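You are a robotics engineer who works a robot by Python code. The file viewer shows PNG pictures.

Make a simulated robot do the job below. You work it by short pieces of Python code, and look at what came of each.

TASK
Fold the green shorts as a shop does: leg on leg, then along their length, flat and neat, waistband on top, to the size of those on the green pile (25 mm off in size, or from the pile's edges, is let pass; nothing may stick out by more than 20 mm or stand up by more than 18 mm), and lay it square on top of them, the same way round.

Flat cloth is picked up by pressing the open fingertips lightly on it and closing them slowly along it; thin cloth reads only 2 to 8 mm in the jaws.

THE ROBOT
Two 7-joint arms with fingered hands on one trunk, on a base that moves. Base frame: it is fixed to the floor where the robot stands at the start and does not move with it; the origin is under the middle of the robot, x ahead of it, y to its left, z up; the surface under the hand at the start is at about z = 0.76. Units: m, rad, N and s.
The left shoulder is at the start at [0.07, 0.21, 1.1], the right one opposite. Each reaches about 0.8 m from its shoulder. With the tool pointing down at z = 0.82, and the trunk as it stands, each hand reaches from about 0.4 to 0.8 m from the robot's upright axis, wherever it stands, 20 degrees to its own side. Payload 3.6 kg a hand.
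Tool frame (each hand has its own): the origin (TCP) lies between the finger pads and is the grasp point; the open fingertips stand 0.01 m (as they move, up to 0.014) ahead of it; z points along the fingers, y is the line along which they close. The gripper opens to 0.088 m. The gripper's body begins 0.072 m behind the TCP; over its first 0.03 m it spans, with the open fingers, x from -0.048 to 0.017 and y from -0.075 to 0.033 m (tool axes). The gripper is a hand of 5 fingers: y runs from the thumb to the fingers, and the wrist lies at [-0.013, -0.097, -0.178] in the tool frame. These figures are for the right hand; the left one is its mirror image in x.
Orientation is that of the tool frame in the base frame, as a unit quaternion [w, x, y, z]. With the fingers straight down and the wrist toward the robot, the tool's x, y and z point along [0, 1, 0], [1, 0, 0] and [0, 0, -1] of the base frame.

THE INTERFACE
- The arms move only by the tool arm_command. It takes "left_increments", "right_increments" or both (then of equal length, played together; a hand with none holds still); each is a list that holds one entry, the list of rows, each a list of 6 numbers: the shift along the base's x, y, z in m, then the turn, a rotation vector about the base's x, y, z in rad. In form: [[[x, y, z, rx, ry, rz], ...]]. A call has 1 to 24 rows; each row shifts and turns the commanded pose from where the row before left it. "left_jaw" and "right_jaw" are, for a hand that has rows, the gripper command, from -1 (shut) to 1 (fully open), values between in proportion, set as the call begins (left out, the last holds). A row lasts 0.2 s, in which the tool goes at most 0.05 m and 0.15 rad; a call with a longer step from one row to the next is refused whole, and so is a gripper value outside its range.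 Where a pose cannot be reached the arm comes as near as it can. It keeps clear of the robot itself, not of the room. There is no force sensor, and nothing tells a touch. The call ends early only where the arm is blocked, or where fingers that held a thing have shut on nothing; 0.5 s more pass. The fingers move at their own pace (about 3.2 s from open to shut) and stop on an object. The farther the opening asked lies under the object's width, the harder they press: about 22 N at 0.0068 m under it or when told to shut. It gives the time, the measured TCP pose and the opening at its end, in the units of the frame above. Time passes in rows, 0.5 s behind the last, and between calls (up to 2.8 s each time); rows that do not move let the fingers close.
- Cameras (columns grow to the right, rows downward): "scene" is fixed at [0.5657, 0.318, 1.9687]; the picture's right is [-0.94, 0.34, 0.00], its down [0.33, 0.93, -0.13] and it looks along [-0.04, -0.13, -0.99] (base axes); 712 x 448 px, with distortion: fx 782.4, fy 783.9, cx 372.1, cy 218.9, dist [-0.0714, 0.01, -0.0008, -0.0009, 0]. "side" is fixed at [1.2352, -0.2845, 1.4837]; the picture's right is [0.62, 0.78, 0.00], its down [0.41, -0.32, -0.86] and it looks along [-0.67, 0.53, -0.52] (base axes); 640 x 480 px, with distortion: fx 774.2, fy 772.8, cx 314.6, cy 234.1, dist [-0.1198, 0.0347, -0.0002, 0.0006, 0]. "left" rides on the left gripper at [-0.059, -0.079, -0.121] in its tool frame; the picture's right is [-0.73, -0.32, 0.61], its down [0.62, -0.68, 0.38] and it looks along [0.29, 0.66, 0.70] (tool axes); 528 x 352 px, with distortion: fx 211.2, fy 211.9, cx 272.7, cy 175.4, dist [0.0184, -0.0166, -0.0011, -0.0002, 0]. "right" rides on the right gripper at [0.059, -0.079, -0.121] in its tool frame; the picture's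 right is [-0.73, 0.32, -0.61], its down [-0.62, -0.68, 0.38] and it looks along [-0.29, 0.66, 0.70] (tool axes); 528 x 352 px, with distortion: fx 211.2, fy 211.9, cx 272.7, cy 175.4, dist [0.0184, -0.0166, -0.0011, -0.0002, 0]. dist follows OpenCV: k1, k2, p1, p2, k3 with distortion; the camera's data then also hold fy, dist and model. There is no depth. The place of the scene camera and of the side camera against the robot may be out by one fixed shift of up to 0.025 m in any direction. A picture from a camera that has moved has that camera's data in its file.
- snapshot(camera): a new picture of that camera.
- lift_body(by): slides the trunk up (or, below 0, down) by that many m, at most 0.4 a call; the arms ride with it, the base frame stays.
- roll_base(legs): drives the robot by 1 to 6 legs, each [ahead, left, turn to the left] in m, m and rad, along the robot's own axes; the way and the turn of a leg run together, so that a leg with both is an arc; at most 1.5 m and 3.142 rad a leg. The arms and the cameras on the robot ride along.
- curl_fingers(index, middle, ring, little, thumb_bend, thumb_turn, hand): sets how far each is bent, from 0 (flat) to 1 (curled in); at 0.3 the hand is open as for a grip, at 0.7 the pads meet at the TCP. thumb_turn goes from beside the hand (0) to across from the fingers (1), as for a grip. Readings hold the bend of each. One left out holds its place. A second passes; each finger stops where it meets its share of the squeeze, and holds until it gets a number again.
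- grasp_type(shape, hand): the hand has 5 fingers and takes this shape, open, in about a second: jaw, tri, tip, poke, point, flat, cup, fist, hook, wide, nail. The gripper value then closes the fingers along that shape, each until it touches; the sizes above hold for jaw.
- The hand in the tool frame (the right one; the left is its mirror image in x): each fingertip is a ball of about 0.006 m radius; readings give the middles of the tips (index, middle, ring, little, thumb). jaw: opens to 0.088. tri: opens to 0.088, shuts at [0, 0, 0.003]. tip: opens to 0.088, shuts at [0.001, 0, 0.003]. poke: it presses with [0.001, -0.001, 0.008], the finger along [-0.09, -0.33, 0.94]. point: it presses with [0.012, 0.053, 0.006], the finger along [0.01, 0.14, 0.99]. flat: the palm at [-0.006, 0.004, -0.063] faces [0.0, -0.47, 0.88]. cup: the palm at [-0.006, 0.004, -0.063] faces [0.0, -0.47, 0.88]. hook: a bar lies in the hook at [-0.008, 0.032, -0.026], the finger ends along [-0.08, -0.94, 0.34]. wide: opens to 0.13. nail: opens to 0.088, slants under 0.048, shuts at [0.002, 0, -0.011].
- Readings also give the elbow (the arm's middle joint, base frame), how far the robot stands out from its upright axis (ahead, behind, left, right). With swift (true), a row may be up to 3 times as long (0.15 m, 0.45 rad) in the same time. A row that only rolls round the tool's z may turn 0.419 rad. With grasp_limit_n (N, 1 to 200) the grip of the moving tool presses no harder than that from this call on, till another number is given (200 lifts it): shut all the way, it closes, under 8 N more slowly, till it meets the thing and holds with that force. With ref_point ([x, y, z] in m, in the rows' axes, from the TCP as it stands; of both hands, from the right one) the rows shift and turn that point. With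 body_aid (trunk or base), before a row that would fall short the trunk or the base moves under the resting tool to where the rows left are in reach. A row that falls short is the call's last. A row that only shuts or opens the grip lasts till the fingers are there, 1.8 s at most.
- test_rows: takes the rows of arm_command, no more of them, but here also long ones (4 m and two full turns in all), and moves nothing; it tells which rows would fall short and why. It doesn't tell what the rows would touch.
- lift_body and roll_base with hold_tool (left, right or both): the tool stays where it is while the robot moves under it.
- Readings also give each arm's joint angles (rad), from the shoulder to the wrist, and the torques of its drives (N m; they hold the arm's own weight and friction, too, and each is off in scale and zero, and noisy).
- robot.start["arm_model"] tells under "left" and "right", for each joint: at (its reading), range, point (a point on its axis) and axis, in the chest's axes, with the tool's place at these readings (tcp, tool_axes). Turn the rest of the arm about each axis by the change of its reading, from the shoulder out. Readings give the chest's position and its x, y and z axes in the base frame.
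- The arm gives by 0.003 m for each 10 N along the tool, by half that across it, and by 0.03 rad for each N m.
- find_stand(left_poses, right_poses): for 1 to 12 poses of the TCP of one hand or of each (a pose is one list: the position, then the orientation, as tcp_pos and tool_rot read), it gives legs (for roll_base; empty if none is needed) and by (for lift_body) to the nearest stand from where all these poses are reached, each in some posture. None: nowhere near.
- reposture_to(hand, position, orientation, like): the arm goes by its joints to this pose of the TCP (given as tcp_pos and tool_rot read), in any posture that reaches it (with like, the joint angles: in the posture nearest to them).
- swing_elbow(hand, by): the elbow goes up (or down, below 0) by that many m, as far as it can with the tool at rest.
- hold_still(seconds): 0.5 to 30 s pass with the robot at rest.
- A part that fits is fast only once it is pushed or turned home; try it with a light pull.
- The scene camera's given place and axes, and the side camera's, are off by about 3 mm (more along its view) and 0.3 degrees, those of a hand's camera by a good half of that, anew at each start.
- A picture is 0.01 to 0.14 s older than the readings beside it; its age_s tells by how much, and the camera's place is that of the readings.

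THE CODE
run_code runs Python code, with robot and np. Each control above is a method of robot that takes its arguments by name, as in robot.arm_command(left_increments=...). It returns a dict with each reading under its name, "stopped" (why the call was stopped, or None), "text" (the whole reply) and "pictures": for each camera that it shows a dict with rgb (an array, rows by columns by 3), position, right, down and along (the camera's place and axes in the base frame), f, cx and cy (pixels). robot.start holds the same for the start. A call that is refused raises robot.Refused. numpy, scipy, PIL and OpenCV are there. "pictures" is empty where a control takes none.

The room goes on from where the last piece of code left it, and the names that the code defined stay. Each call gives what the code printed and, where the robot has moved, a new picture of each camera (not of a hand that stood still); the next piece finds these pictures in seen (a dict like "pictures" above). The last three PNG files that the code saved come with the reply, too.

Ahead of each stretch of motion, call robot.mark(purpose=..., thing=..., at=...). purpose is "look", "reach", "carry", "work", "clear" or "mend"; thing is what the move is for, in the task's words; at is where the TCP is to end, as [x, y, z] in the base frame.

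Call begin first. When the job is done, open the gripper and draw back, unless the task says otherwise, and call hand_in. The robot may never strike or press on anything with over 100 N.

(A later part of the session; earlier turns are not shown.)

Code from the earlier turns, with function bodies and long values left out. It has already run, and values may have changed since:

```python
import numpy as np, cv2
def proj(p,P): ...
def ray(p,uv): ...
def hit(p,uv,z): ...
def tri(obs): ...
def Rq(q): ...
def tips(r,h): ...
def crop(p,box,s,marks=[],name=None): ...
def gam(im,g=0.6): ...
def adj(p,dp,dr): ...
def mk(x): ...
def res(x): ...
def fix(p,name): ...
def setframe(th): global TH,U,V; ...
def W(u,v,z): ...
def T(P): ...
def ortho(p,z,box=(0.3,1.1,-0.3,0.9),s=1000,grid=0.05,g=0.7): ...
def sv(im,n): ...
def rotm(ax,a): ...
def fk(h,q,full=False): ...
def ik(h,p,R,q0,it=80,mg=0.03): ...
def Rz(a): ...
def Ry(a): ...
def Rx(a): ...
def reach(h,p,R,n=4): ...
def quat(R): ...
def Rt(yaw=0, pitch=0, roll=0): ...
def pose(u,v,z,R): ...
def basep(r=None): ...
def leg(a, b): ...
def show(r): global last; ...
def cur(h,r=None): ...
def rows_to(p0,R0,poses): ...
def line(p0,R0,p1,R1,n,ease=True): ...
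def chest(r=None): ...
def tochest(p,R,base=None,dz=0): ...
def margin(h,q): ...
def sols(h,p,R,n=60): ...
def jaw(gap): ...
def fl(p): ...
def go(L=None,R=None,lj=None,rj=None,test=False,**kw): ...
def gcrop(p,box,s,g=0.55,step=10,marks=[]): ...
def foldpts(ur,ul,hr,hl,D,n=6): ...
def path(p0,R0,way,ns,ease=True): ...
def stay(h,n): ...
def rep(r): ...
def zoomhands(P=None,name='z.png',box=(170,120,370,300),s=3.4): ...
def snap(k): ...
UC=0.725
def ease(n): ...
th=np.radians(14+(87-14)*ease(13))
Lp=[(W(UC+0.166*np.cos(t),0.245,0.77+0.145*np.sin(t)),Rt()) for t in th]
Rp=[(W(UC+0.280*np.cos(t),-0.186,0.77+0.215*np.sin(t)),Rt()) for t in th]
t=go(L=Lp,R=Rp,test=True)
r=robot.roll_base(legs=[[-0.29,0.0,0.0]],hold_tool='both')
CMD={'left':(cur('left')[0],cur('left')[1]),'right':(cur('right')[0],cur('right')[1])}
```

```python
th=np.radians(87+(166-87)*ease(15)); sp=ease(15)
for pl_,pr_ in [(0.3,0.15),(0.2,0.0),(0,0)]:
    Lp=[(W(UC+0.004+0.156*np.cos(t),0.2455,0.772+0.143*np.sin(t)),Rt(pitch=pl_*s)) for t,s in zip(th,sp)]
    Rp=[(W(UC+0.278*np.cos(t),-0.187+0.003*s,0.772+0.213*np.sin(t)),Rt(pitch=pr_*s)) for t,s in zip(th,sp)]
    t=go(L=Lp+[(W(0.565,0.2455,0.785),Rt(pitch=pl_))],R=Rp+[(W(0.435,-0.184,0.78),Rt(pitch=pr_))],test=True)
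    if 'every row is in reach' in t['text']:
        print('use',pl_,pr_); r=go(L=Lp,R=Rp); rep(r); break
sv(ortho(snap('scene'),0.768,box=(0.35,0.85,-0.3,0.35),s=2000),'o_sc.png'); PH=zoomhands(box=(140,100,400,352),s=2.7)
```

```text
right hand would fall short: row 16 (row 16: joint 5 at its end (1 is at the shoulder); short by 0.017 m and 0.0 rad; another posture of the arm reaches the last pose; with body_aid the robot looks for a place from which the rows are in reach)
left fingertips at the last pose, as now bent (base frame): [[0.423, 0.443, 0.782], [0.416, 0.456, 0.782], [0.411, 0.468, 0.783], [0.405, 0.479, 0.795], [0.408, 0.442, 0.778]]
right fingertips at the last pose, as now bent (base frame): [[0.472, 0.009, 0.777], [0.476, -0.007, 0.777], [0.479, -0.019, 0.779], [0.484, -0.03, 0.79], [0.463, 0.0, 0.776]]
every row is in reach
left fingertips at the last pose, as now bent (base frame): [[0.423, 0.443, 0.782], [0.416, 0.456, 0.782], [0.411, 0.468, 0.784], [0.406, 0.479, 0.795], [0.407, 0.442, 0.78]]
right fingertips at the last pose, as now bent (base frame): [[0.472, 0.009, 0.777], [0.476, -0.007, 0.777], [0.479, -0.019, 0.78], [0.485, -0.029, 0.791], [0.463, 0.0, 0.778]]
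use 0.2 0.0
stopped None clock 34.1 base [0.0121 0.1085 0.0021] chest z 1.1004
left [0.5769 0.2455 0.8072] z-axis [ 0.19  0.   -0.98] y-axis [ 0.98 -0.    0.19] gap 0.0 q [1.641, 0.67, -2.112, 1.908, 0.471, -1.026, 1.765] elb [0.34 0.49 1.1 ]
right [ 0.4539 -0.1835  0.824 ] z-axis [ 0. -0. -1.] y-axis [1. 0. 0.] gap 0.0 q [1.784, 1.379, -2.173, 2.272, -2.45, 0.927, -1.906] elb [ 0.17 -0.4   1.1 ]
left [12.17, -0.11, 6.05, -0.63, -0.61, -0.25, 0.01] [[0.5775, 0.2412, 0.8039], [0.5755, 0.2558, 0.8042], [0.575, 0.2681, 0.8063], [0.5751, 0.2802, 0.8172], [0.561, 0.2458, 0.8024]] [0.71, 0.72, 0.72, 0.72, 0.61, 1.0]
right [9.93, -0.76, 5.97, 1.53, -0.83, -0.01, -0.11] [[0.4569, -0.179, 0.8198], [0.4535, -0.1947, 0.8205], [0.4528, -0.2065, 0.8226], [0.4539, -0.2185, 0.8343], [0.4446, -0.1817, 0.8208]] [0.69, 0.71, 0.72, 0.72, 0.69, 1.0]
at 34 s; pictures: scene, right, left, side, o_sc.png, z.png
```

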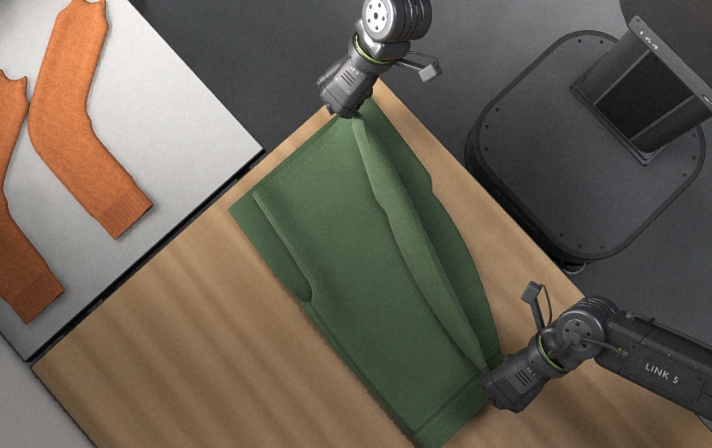

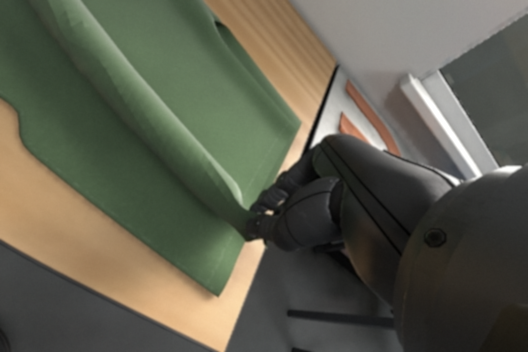

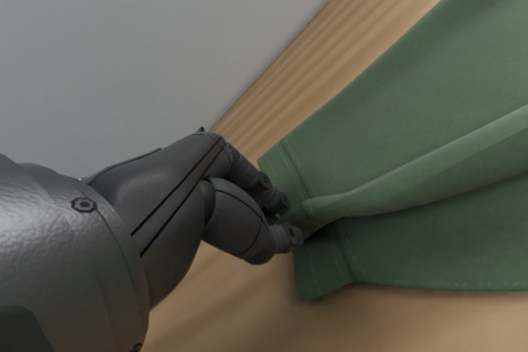

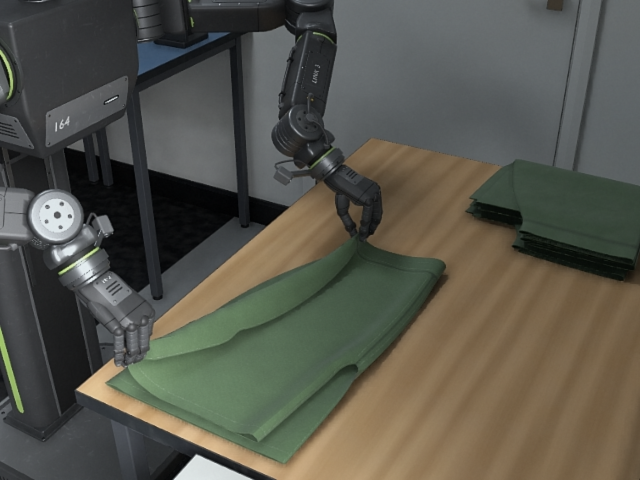

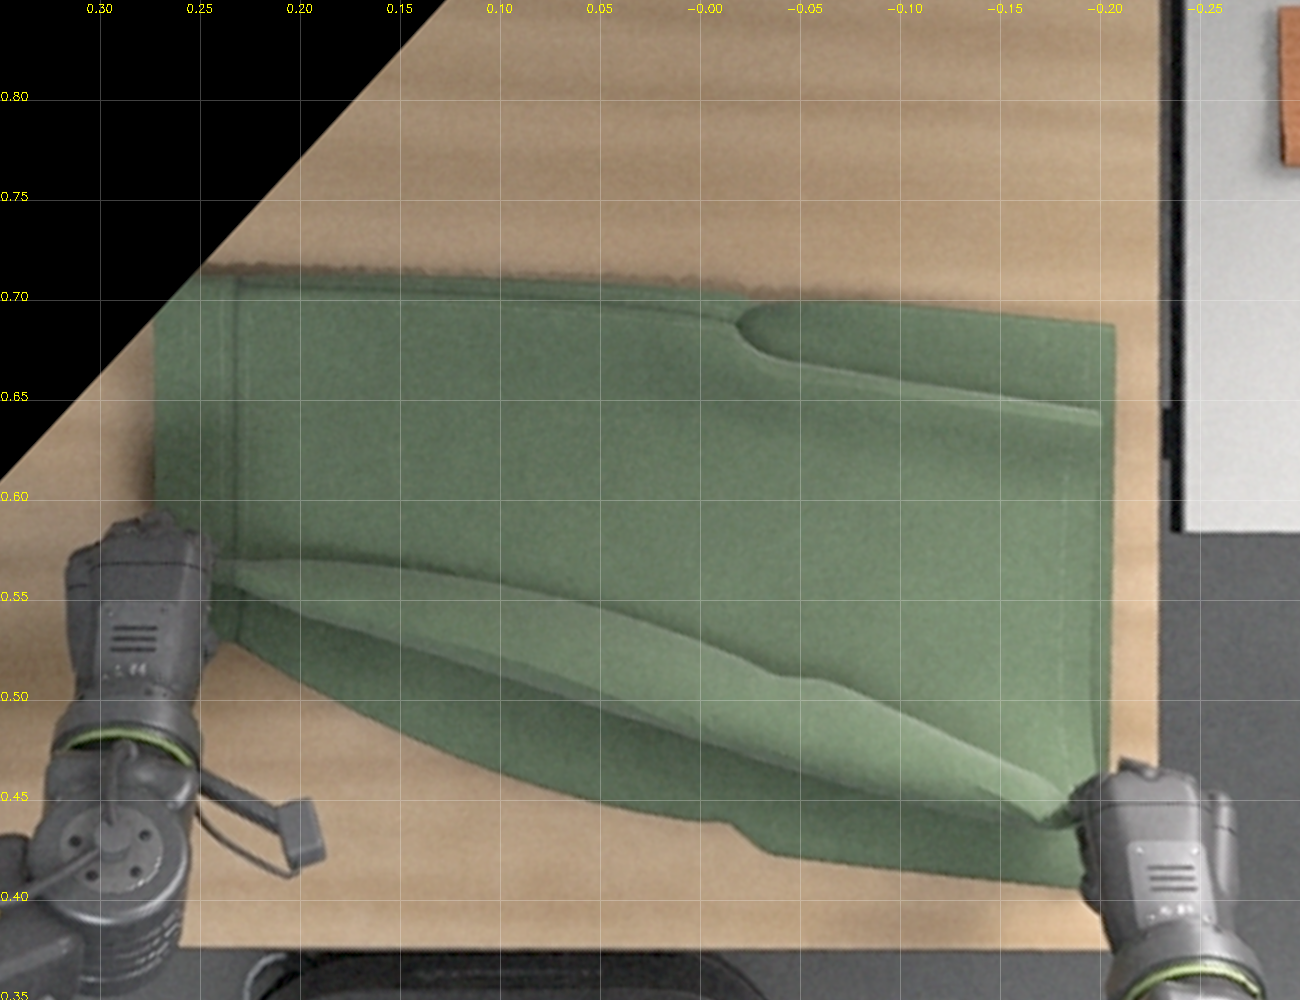

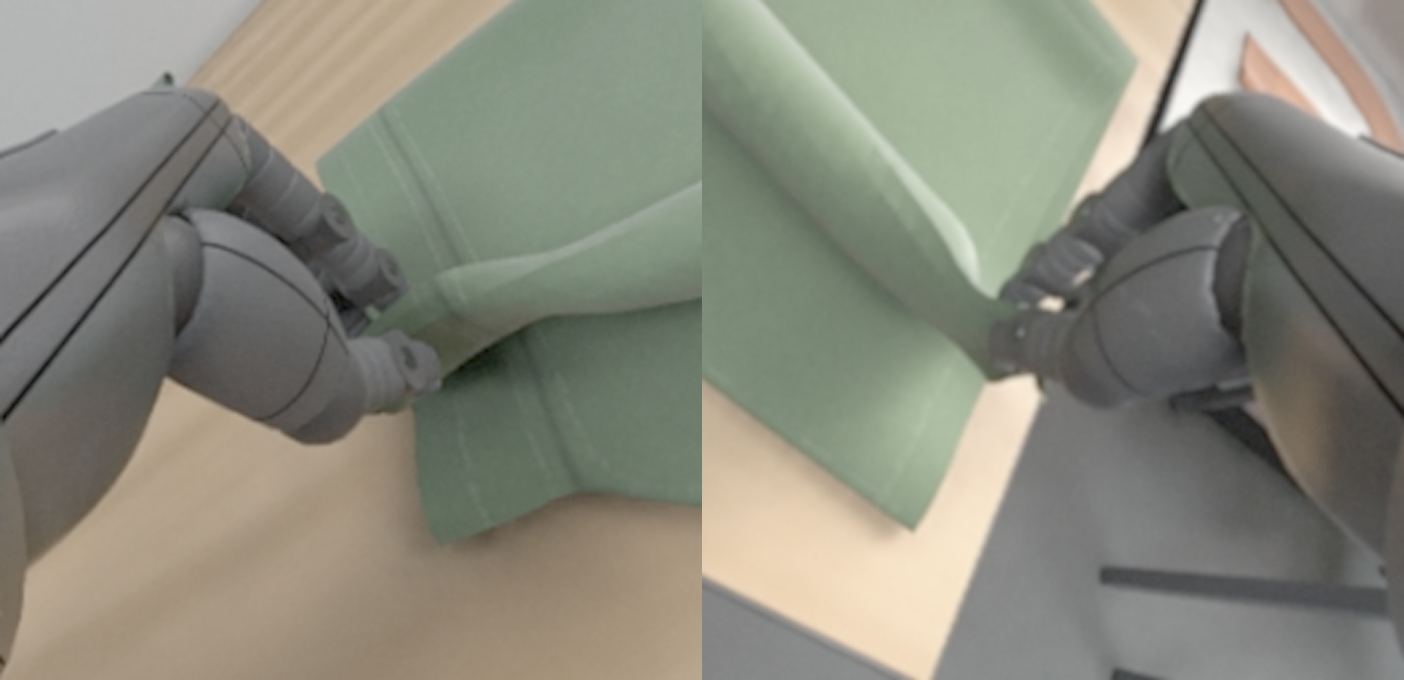

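```python
robot.mark(purpose='mend',thing='green shorts, far leg onto the near leg',at=fl(W(0.51,-0.184,0.835)))
from scipy.interpolate import CubicSpline, PchipInterpolator
def spline(way,n,ts=None,e=True):
    # way: rows of (u,v,z,yaw,pitch,roll)
    way=np.array(way,float); ts=np.linspace(0,1,len(way)) if ts is None else np.array(ts,float)
    f=PchipInterpolator(ts,way,axis=0); s=ease(n) if e else np.arange(1,n+1)/n
    return [(W(*x[:3]),Rt(*x[3:])) for x in f(s)]
Lup=spline([(0.5776,0.2455,0.8066,0,0.2,0),(0.612,0.2455,0.852,0,0.2,0),(0.66,0.2455,0.888,0,0.15,0),(0.714,0.2455,0.905,0,0.1,0)],10)
Rup=spline([(0.455,-0.184,0.8235,0,0,0),(0.512,-0.184,0.915,0,0,0),(0.60,-0.184,0.985,0,0,0),(0.712,-0.184,1.014,0,0,0)],10)
Ldn=spline([(0.714,0.2455,0.905,0,0.1,0),(0.70,0.2455,0.895,0,0.15,0),(0.655,0.2455,0.868,0,0.3,0),(0.608,0.2455,0.815,0,0.45,0)],14,ts=[0,0.2,0.58,1])
for pr_ in [0.4,0.3,0.2,0.1]:
    Rdn=spline([(0.712,-0.184,1.014,0,0,0),(0.69,-0.184,0.98,0,0.2*pr_,0),(0.585,-0.184,0.925,0,0.6*pr_,0),(0.51,-0.184,0.835,0,pr_,0)],14,ts=[0,0.2,0.58,1])
    t=go(L=Lup[1::2]+Ldn+[(W(0.585,0.2455,0.80),Rt(pitch=0.45))],R=Rup[1::2]+Rdn+[(W(0.478,-0.184,0.80),Rt(pitch=pr_))],test=True)
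    if 'every row is in reach' in t['text']:
        print('use',pr_); break
r=go(L=Lup,R=Rup)
sv(ortho(snap('scene'),0.768,box=(0.35,0.85,-0.3,0.35),s=2000),'o_sc.png')
```

```text
every row is in reach
left fingertips at the last pose, as now bent (base frame): [[0.443, 0.451, 0.797], [0.436, 0.465, 0.797], [0.43, 0.476, 0.798], [0.422, 0.486, 0.809], [0.428, 0.45, 0.791]]
right fingertips at the last pose, as now bent (base frame): [[0.513, 0.026, 0.798], [0.516, 0.01, 0.797], [0.519, -0.002, 0.799], [0.521, -0.014, 0.81], [0.503, 0.019, 0.794]]
use 0.4
stopped None clock 37.2 base [0.0121 0.1085 0.0021] chest z 1.1002
left [0.7126 0.2455 0.9051] z-axis [ 0.1   0.   -0.99] y-axis [ 0.99 -0.    0.1 ] gap 0.0 q [1.782, 0.436, -2.033, 1.26, 1.192, -0.803, 1.096] elb [0.37 0.43 1.15]
right [ 0.7112 -0.1837  1.0147] z-axis [ 0. -0. -1.] y-axis [1. 0. 0.] gap 0.0 q [1.878, 0.681, -1.831, 1.061, -1.585, 1.026, -2.723] elb [ 0.33 -0.27  1.17]
at 37 s; pictures: scene, right, left, side, o_sc.png
```

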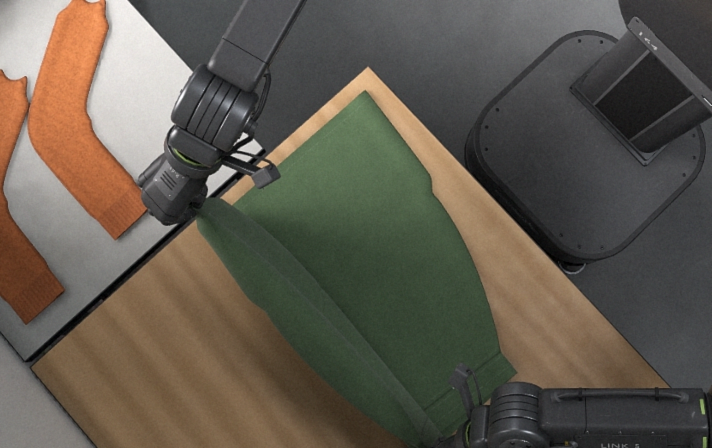

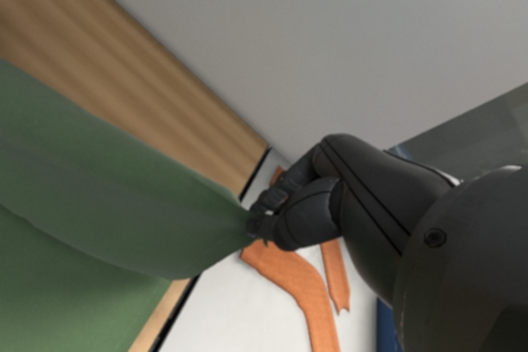

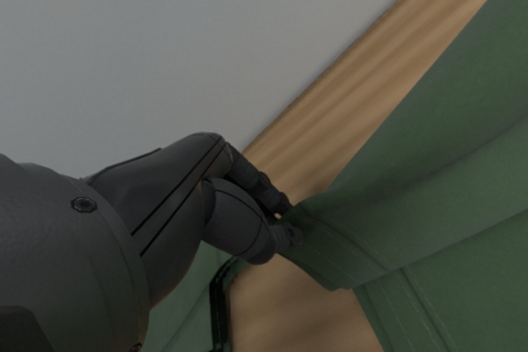

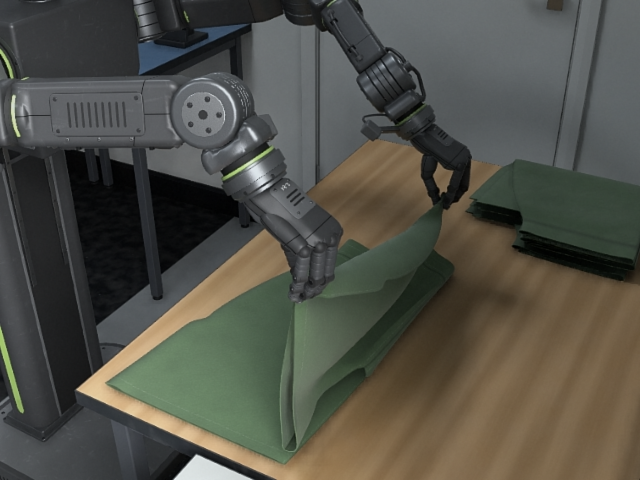

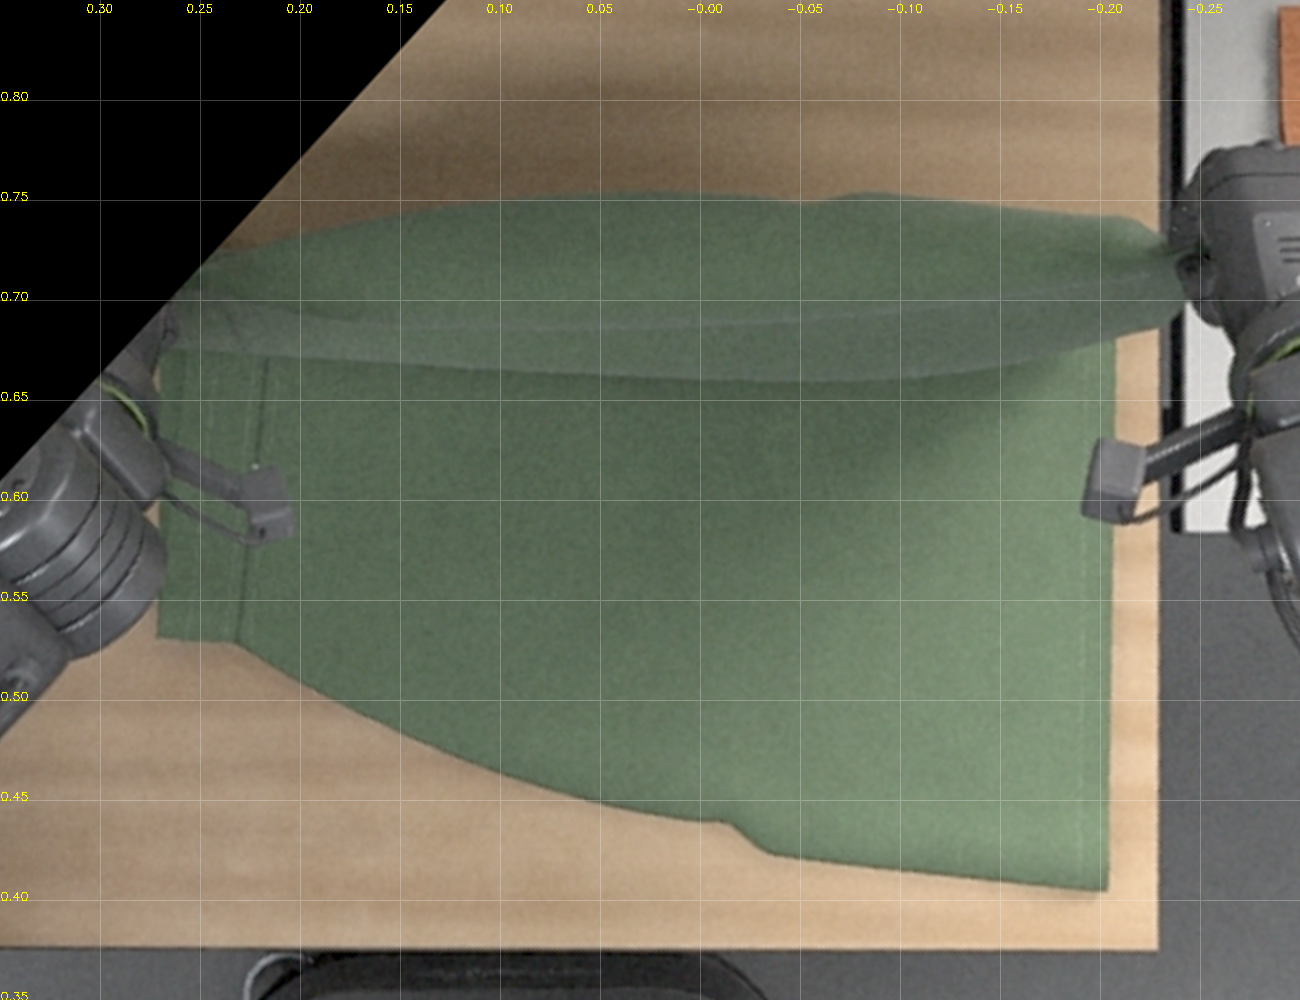

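```python
s_=snap('side'); sv(gcrop(s_,(250,180,480,480),4.5,step=20),'a.png')
PH=zoomhands(box=(60,60,470,352),s=1.8)
print([np.round(T(hit(s_,uv,0.768)),3) for uv in [(285,462),(290,450),(296,447),(366,372),(454,266)]])
```

```text
[array([ 0.688, -0.207,  0.768]), array([ 0.684, -0.187,  0.768]), array([ 0.688, -0.179,  0.768]), array([ 0.704, -0.016,  0.768]), array([0.72 , 0.288, 0.768])]
at 39 s; pictures: a.png, z.png
```

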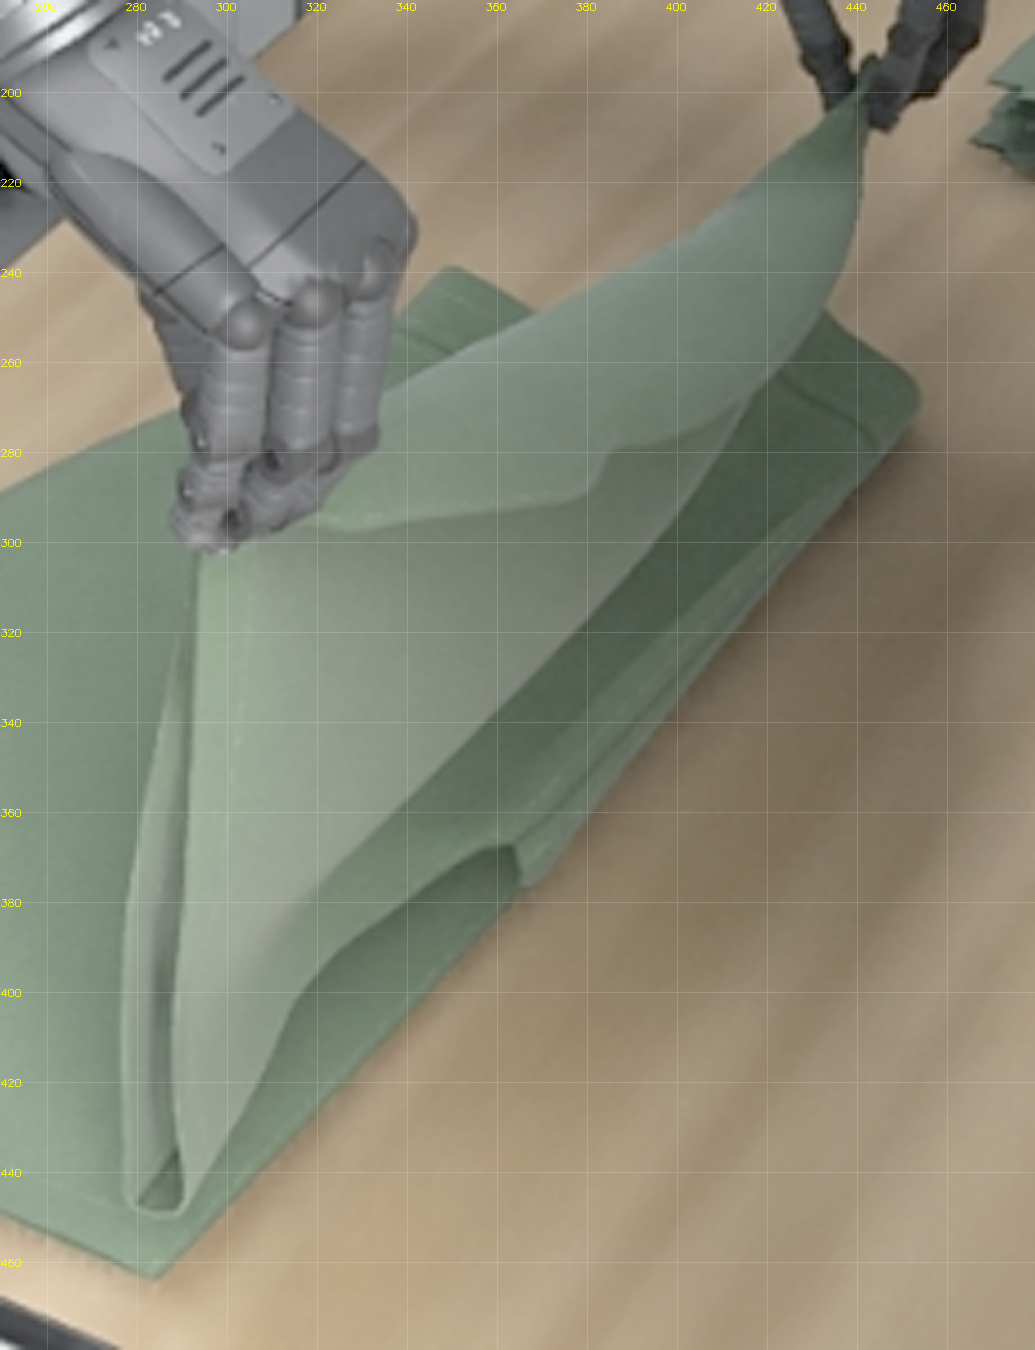

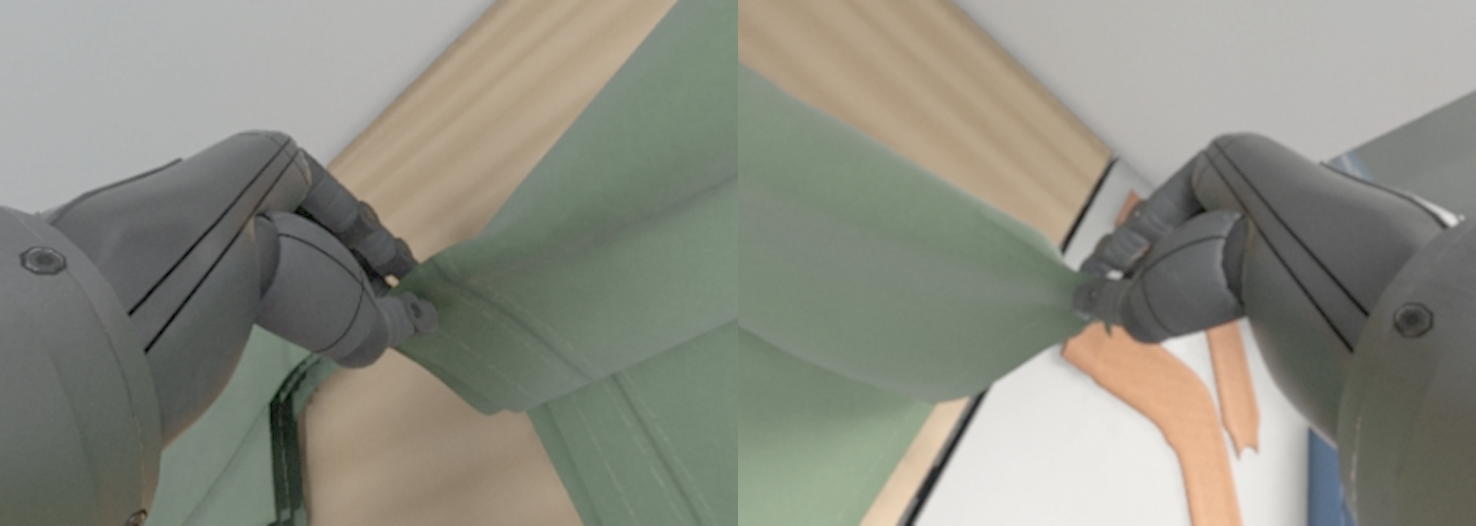

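```python
Lp=spline([(0.714,0.2455,0.905,0,0.1,0),(0.738,0.2455,0.937,0,0.1,0)],5)
Rp=spline([(0.712,-0.184,1.014,0,0,0),(0.738,-0.184,1.04,0,0,0)],5)
t=go(L=Lp,R=Rp,test=True)
if 'every row is in reach' in t['text']: r=go(L=Lp,R=Rp)
s_=snap('side'); sv(gcrop(s_,(250,160,500,480),4,step=20),'a.png')
sv(ortho(snap('scene'),0.768,box=(0.35,0.85,-0.3,0.35),s=2000),'o_sc.png')
```

```text
every row is in reach
left fingertips at the last pose, as now bent (base frame): [[0.583, 0.511, 0.934], [0.575, 0.524, 0.934], [0.57, 0.536, 0.936], [0.566, 0.548, 0.947], [0.566, 0.51, 0.933]]
right fingertips at the last pose, as now bent (base frame): [[0.751, 0.128, 1.037], [0.754, 0.112, 1.037], [0.758, 0.101, 1.04], [0.764, 0.09, 1.051], [0.741, 0.12, 1.038]]
stopped None clock 41.1 base [0.0121 0.1085 0.0021] chest z 1.1002
left [0.7373 0.2457 0.9365] z-axis [ 0.1   0.   -0.99] y-axis [ 0.99 -0.    0.1 ] gap 0.0 q [1.784, 0.379, -1.974, 1.096, 1.312, -0.831, 0.922] elb [0.37 0.41 1.15]
right [ 0.7371 -0.1833  1.0411] z-axis [ 0. -0. -1.] y-axis [1. 0. 0.] gap 0.0 q [1.866, 0.543, -1.782, 0.787, -1.515, 1.077, -2.88] elb [ 0.35 -0.23  1.18]
at 42 s; pictures: scene, right, left, side, a.png, o_sc.png
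```

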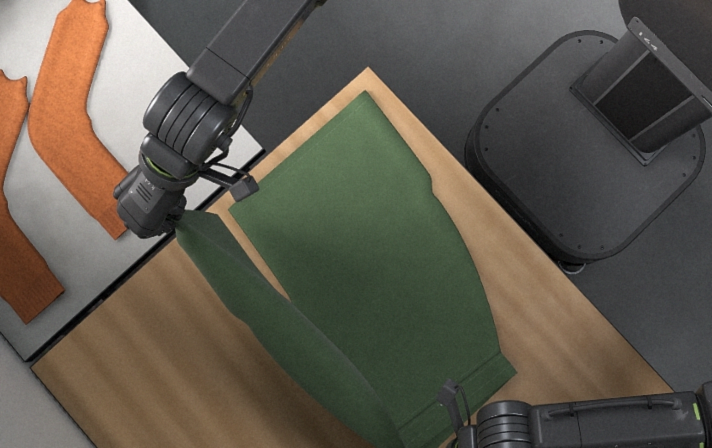

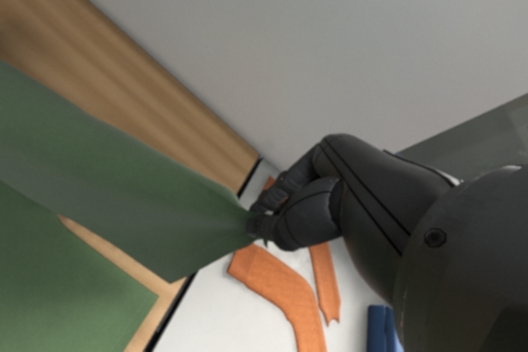

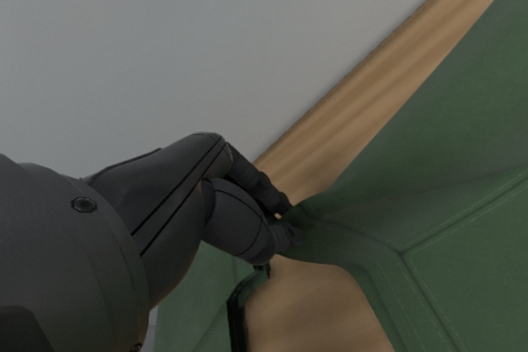

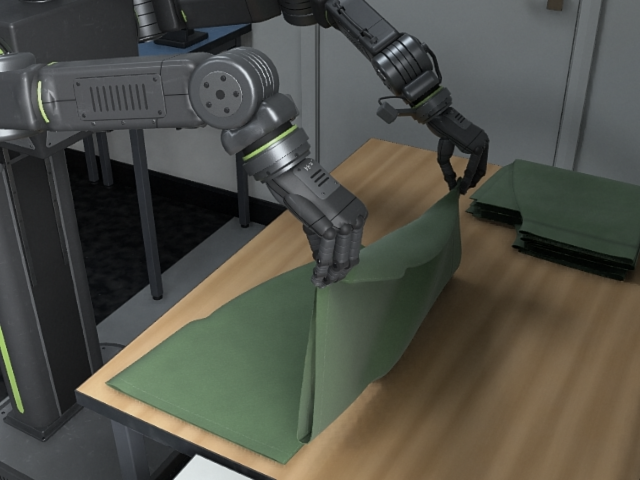

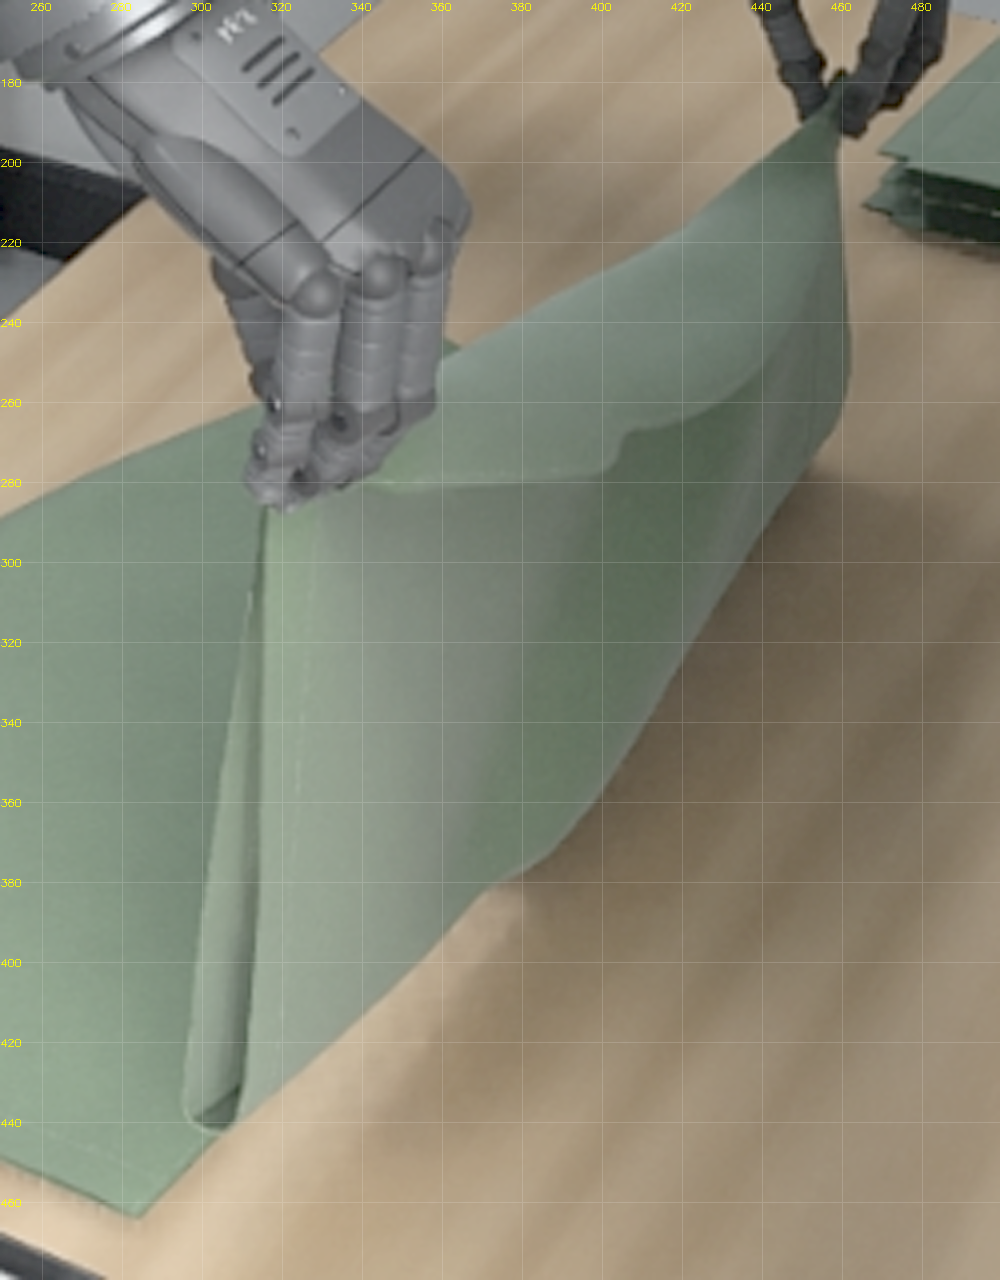

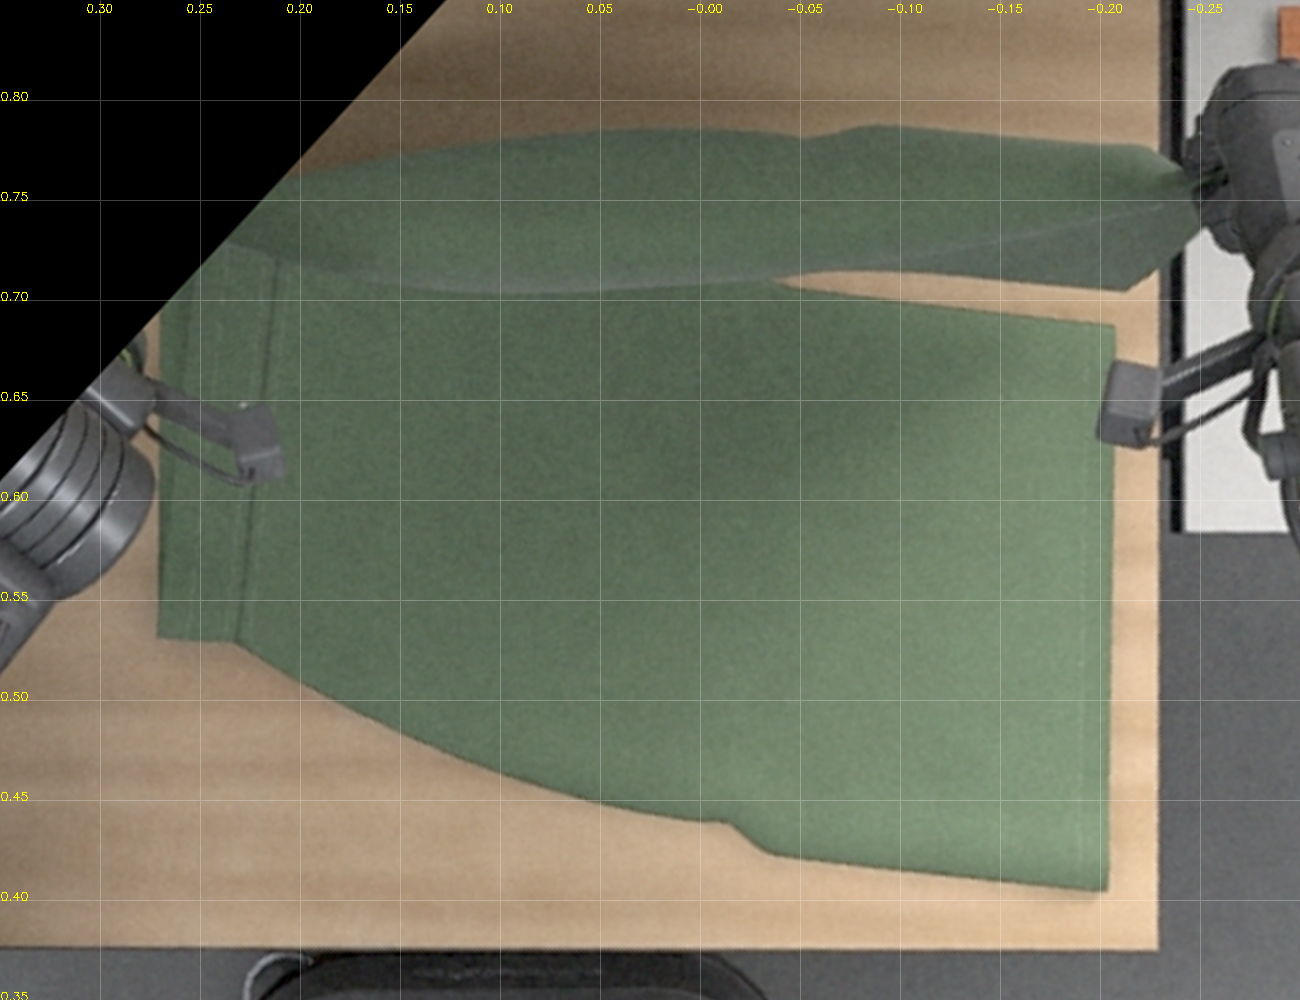

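```python
robot.mark(purpose='work',thing='green shorts, far leg onto the near leg',at=fl(W(0.47,-0.184,0.795)))
Lp=spline([(0.738,0.2455,0.937,0,0.1,0),(0.712,0.2455,0.913,0,0.15,0),(0.66,0.2455,0.864,0,0.3,0),(0.608,0.2455,0.813,0,0.45,0)],16,ts=[0,0.18,0.57,1])
Rp=spline([(0.738,-0.184,1.04,0,0,0),(0.703,-0.184,1.012,0,0.07,0),(0.612,-0.184,0.928,0,0.22,0),(0.51,-0.184,0.828,0,0.4,0)],16,ts=[0,0.18,0.57,1])
r=go(L=Lp,R=Rp)
s_=snap('side'); sv(gcrop(s_,(90,200,470,480),3.5,step=20),'a.png')
sv(ortho(snap('scene'),0.770,box=(0.35,0.85,-0.3,0.35),s=2000),'o_sc.png')
```

```text
stopped None clock 47.6 base [0.0121 0.1085 0.0021] chest z 1.1006
left [0.6057 0.2457 0.8128] z-axis [ 0.43 -0.   -0.9 ] y-axis [0.9  0.   0.43] gap 0.0 q [1.546, 0.665, -2.101, 1.876, 0.108, -1.098, 1.934] elb [0.34 0.49 1.08]
right [ 0.5094 -0.1831  0.8285] z-axis [ 0.39 -0.   -0.92] y-axis [ 0.92 -0.    0.39] gap 0.0 q [-0.08, 0.813, -0.087, 2.22, -2.864, 0.976, -2.506] elb [ 0.09 -0.32  0.89]
at 48 s; pictures: scene, right, left, side, a.png, o_sc.png
```

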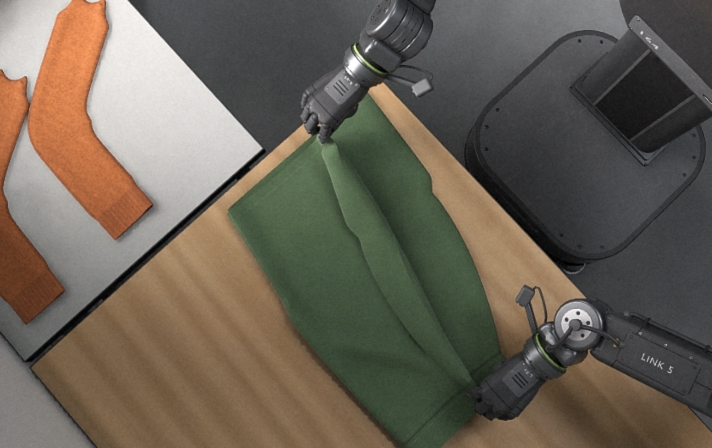

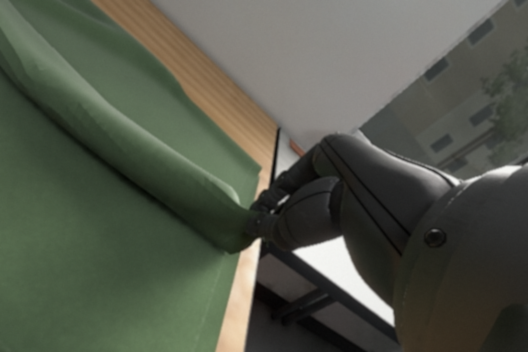

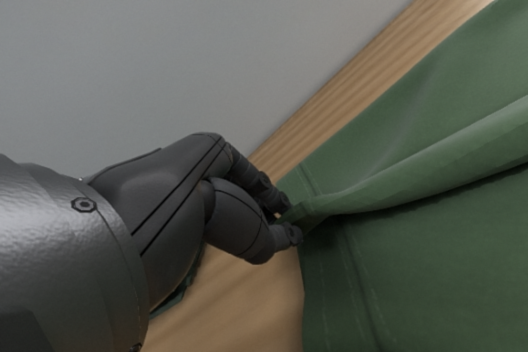

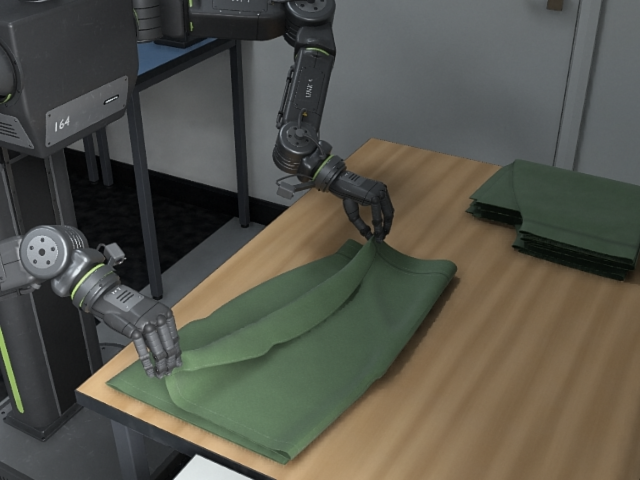

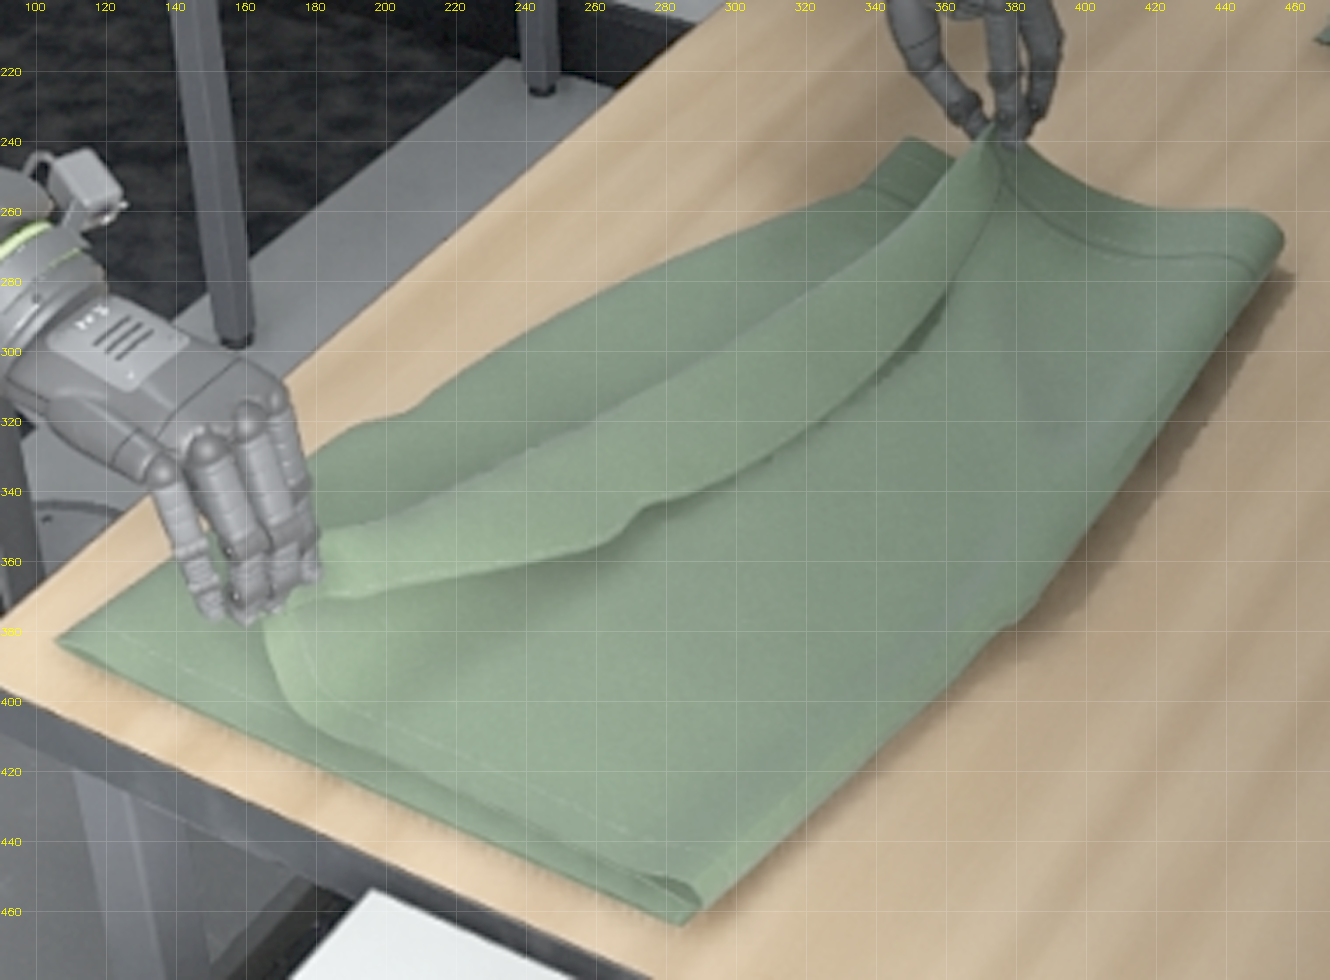

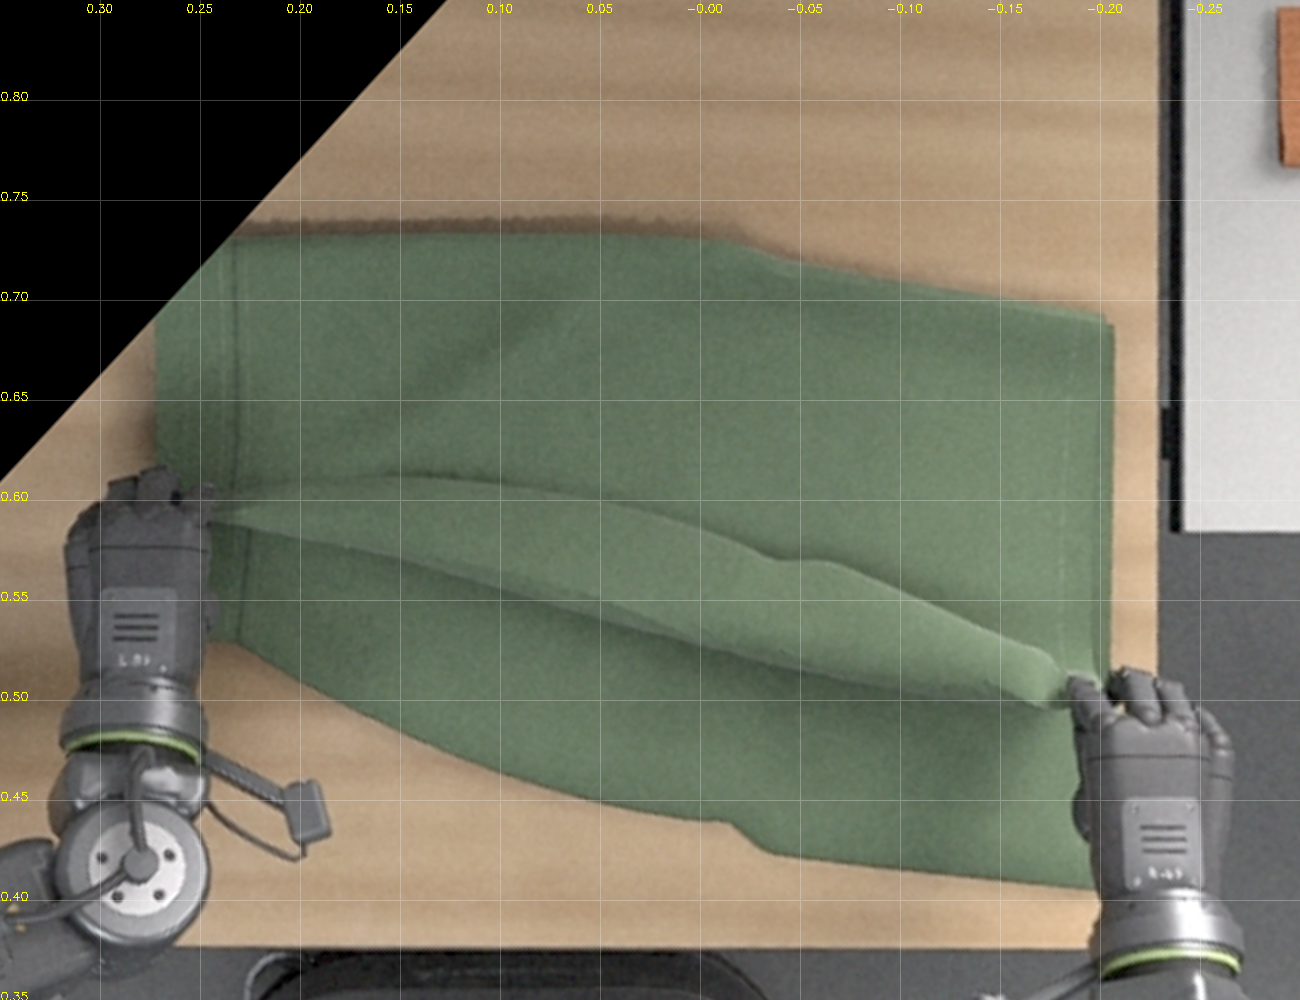

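```python
Lp=spline([(0.608,0.2455,0.813,0,0.45,0),(0.566,0.2455,0.796,0,0.5,0)],7)
for pr_ in [0.4,0.3,0.2,0.1,0]:
    Rp=spline([(0.51,-0.184,0.828,0,0.4,0),(0.455,-0.187,0.788,0,pr_,0)],7)
    t=go(L=Lp,R=Rp,test=True)
    if 'every row is in reach' in t['text']: print('use',pr_); break
```

```text
every row is in reach
left fingertips at the last pose, as now bent (base frame): [[0.426, 0.444, 0.793], [0.418, 0.457, 0.792], [0.412, 0.469, 0.794], [0.404, 0.479, 0.805], [0.411, 0.444, 0.787]]
right fingertips at the last pose, as now bent (base frame): [[0.494, 0.015, 0.787], [0.497, -0.002, 0.785], [0.499, -0.013, 0.787], [0.501, -0.026, 0.798], [0.484, 0.007, 0.783]]
use 0.4
at 48 s; pictures: scene, side
```

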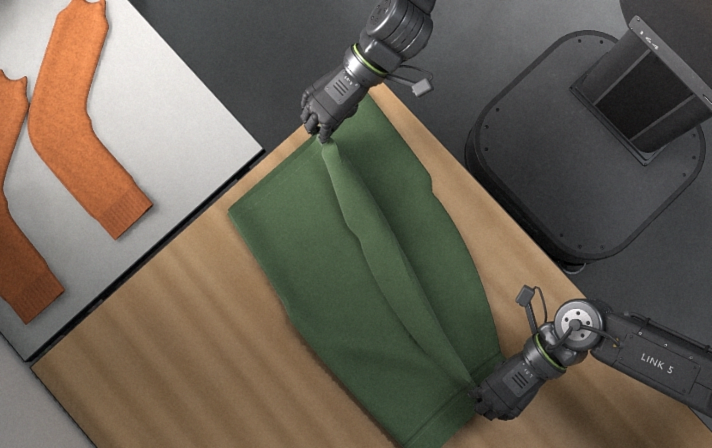

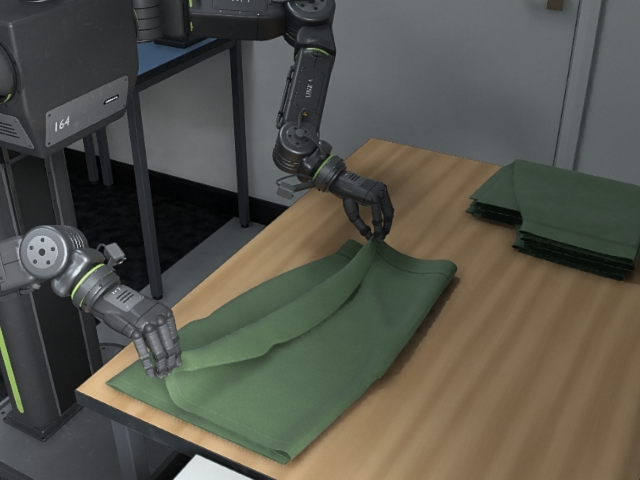

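```python
r=go(L=Lp,R=Rp); rep(r)
s_=snap('side'); sv(gcrop(s_,(90,200,470,480),3.5,step=20),'a.png')
sv(ortho(snap('scene'),0.770,box=(0.35,0.85,-0.3,0.35),s=2000),'o_sc.png')
```

```text
stopped None clock 49.6 base [0.0121 0.1085 0.0021] chest z 1.1002
left [0.5641 0.2462 0.7965] z-axis [ 0.48 -0.   -0.88] y-axis [ 0.88 -0.    0.48] gap 0.0 q [1.478, 0.7, -2.135, 2.004, -0.051, -1.239, 2.005] elb [0.33 0.5  1.06]
right [ 0.4547 -0.1857  0.7892] z-axis [ 0.39 -0.   -0.92] y-axis [ 0.92 -0.    0.39] gap 0.0 q [-0.354, 0.51, 0.138, 2.299, -2.866, 0.899, -2.831] elb [ 0.02 -0.25  0.84]
left [11.45, 0.45, 5.44, 1.07, -0.56, -0.48, -0.02] [[0.5657, 0.2419, 0.7935], [0.5637, 0.2565, 0.7932], [0.5627, 0.2688, 0.795], [0.5596, 0.2809, 0.8055], [0.552, 0.2449, 0.7877]] [0.71, 0.72, 0.72, 0.72, 0.61, 1.0]
right [3.31, 3.43, 3.32, 7.88, -0.51, -0.46, -0.12] [[0.4608, -0.1808, 0.7862], [0.4556, -0.1969, 0.7858], [0.4541, -0.2087, 0.7875], [0.4506, -0.2207, 0.7986], [0.449, -0.1836, 0.7839]] [0.68, 0.71, 0.72, 0.72, 0.7, 1.0]
at 50 s; pictures: scene, right, left, side, a.png, o_sc.png
```

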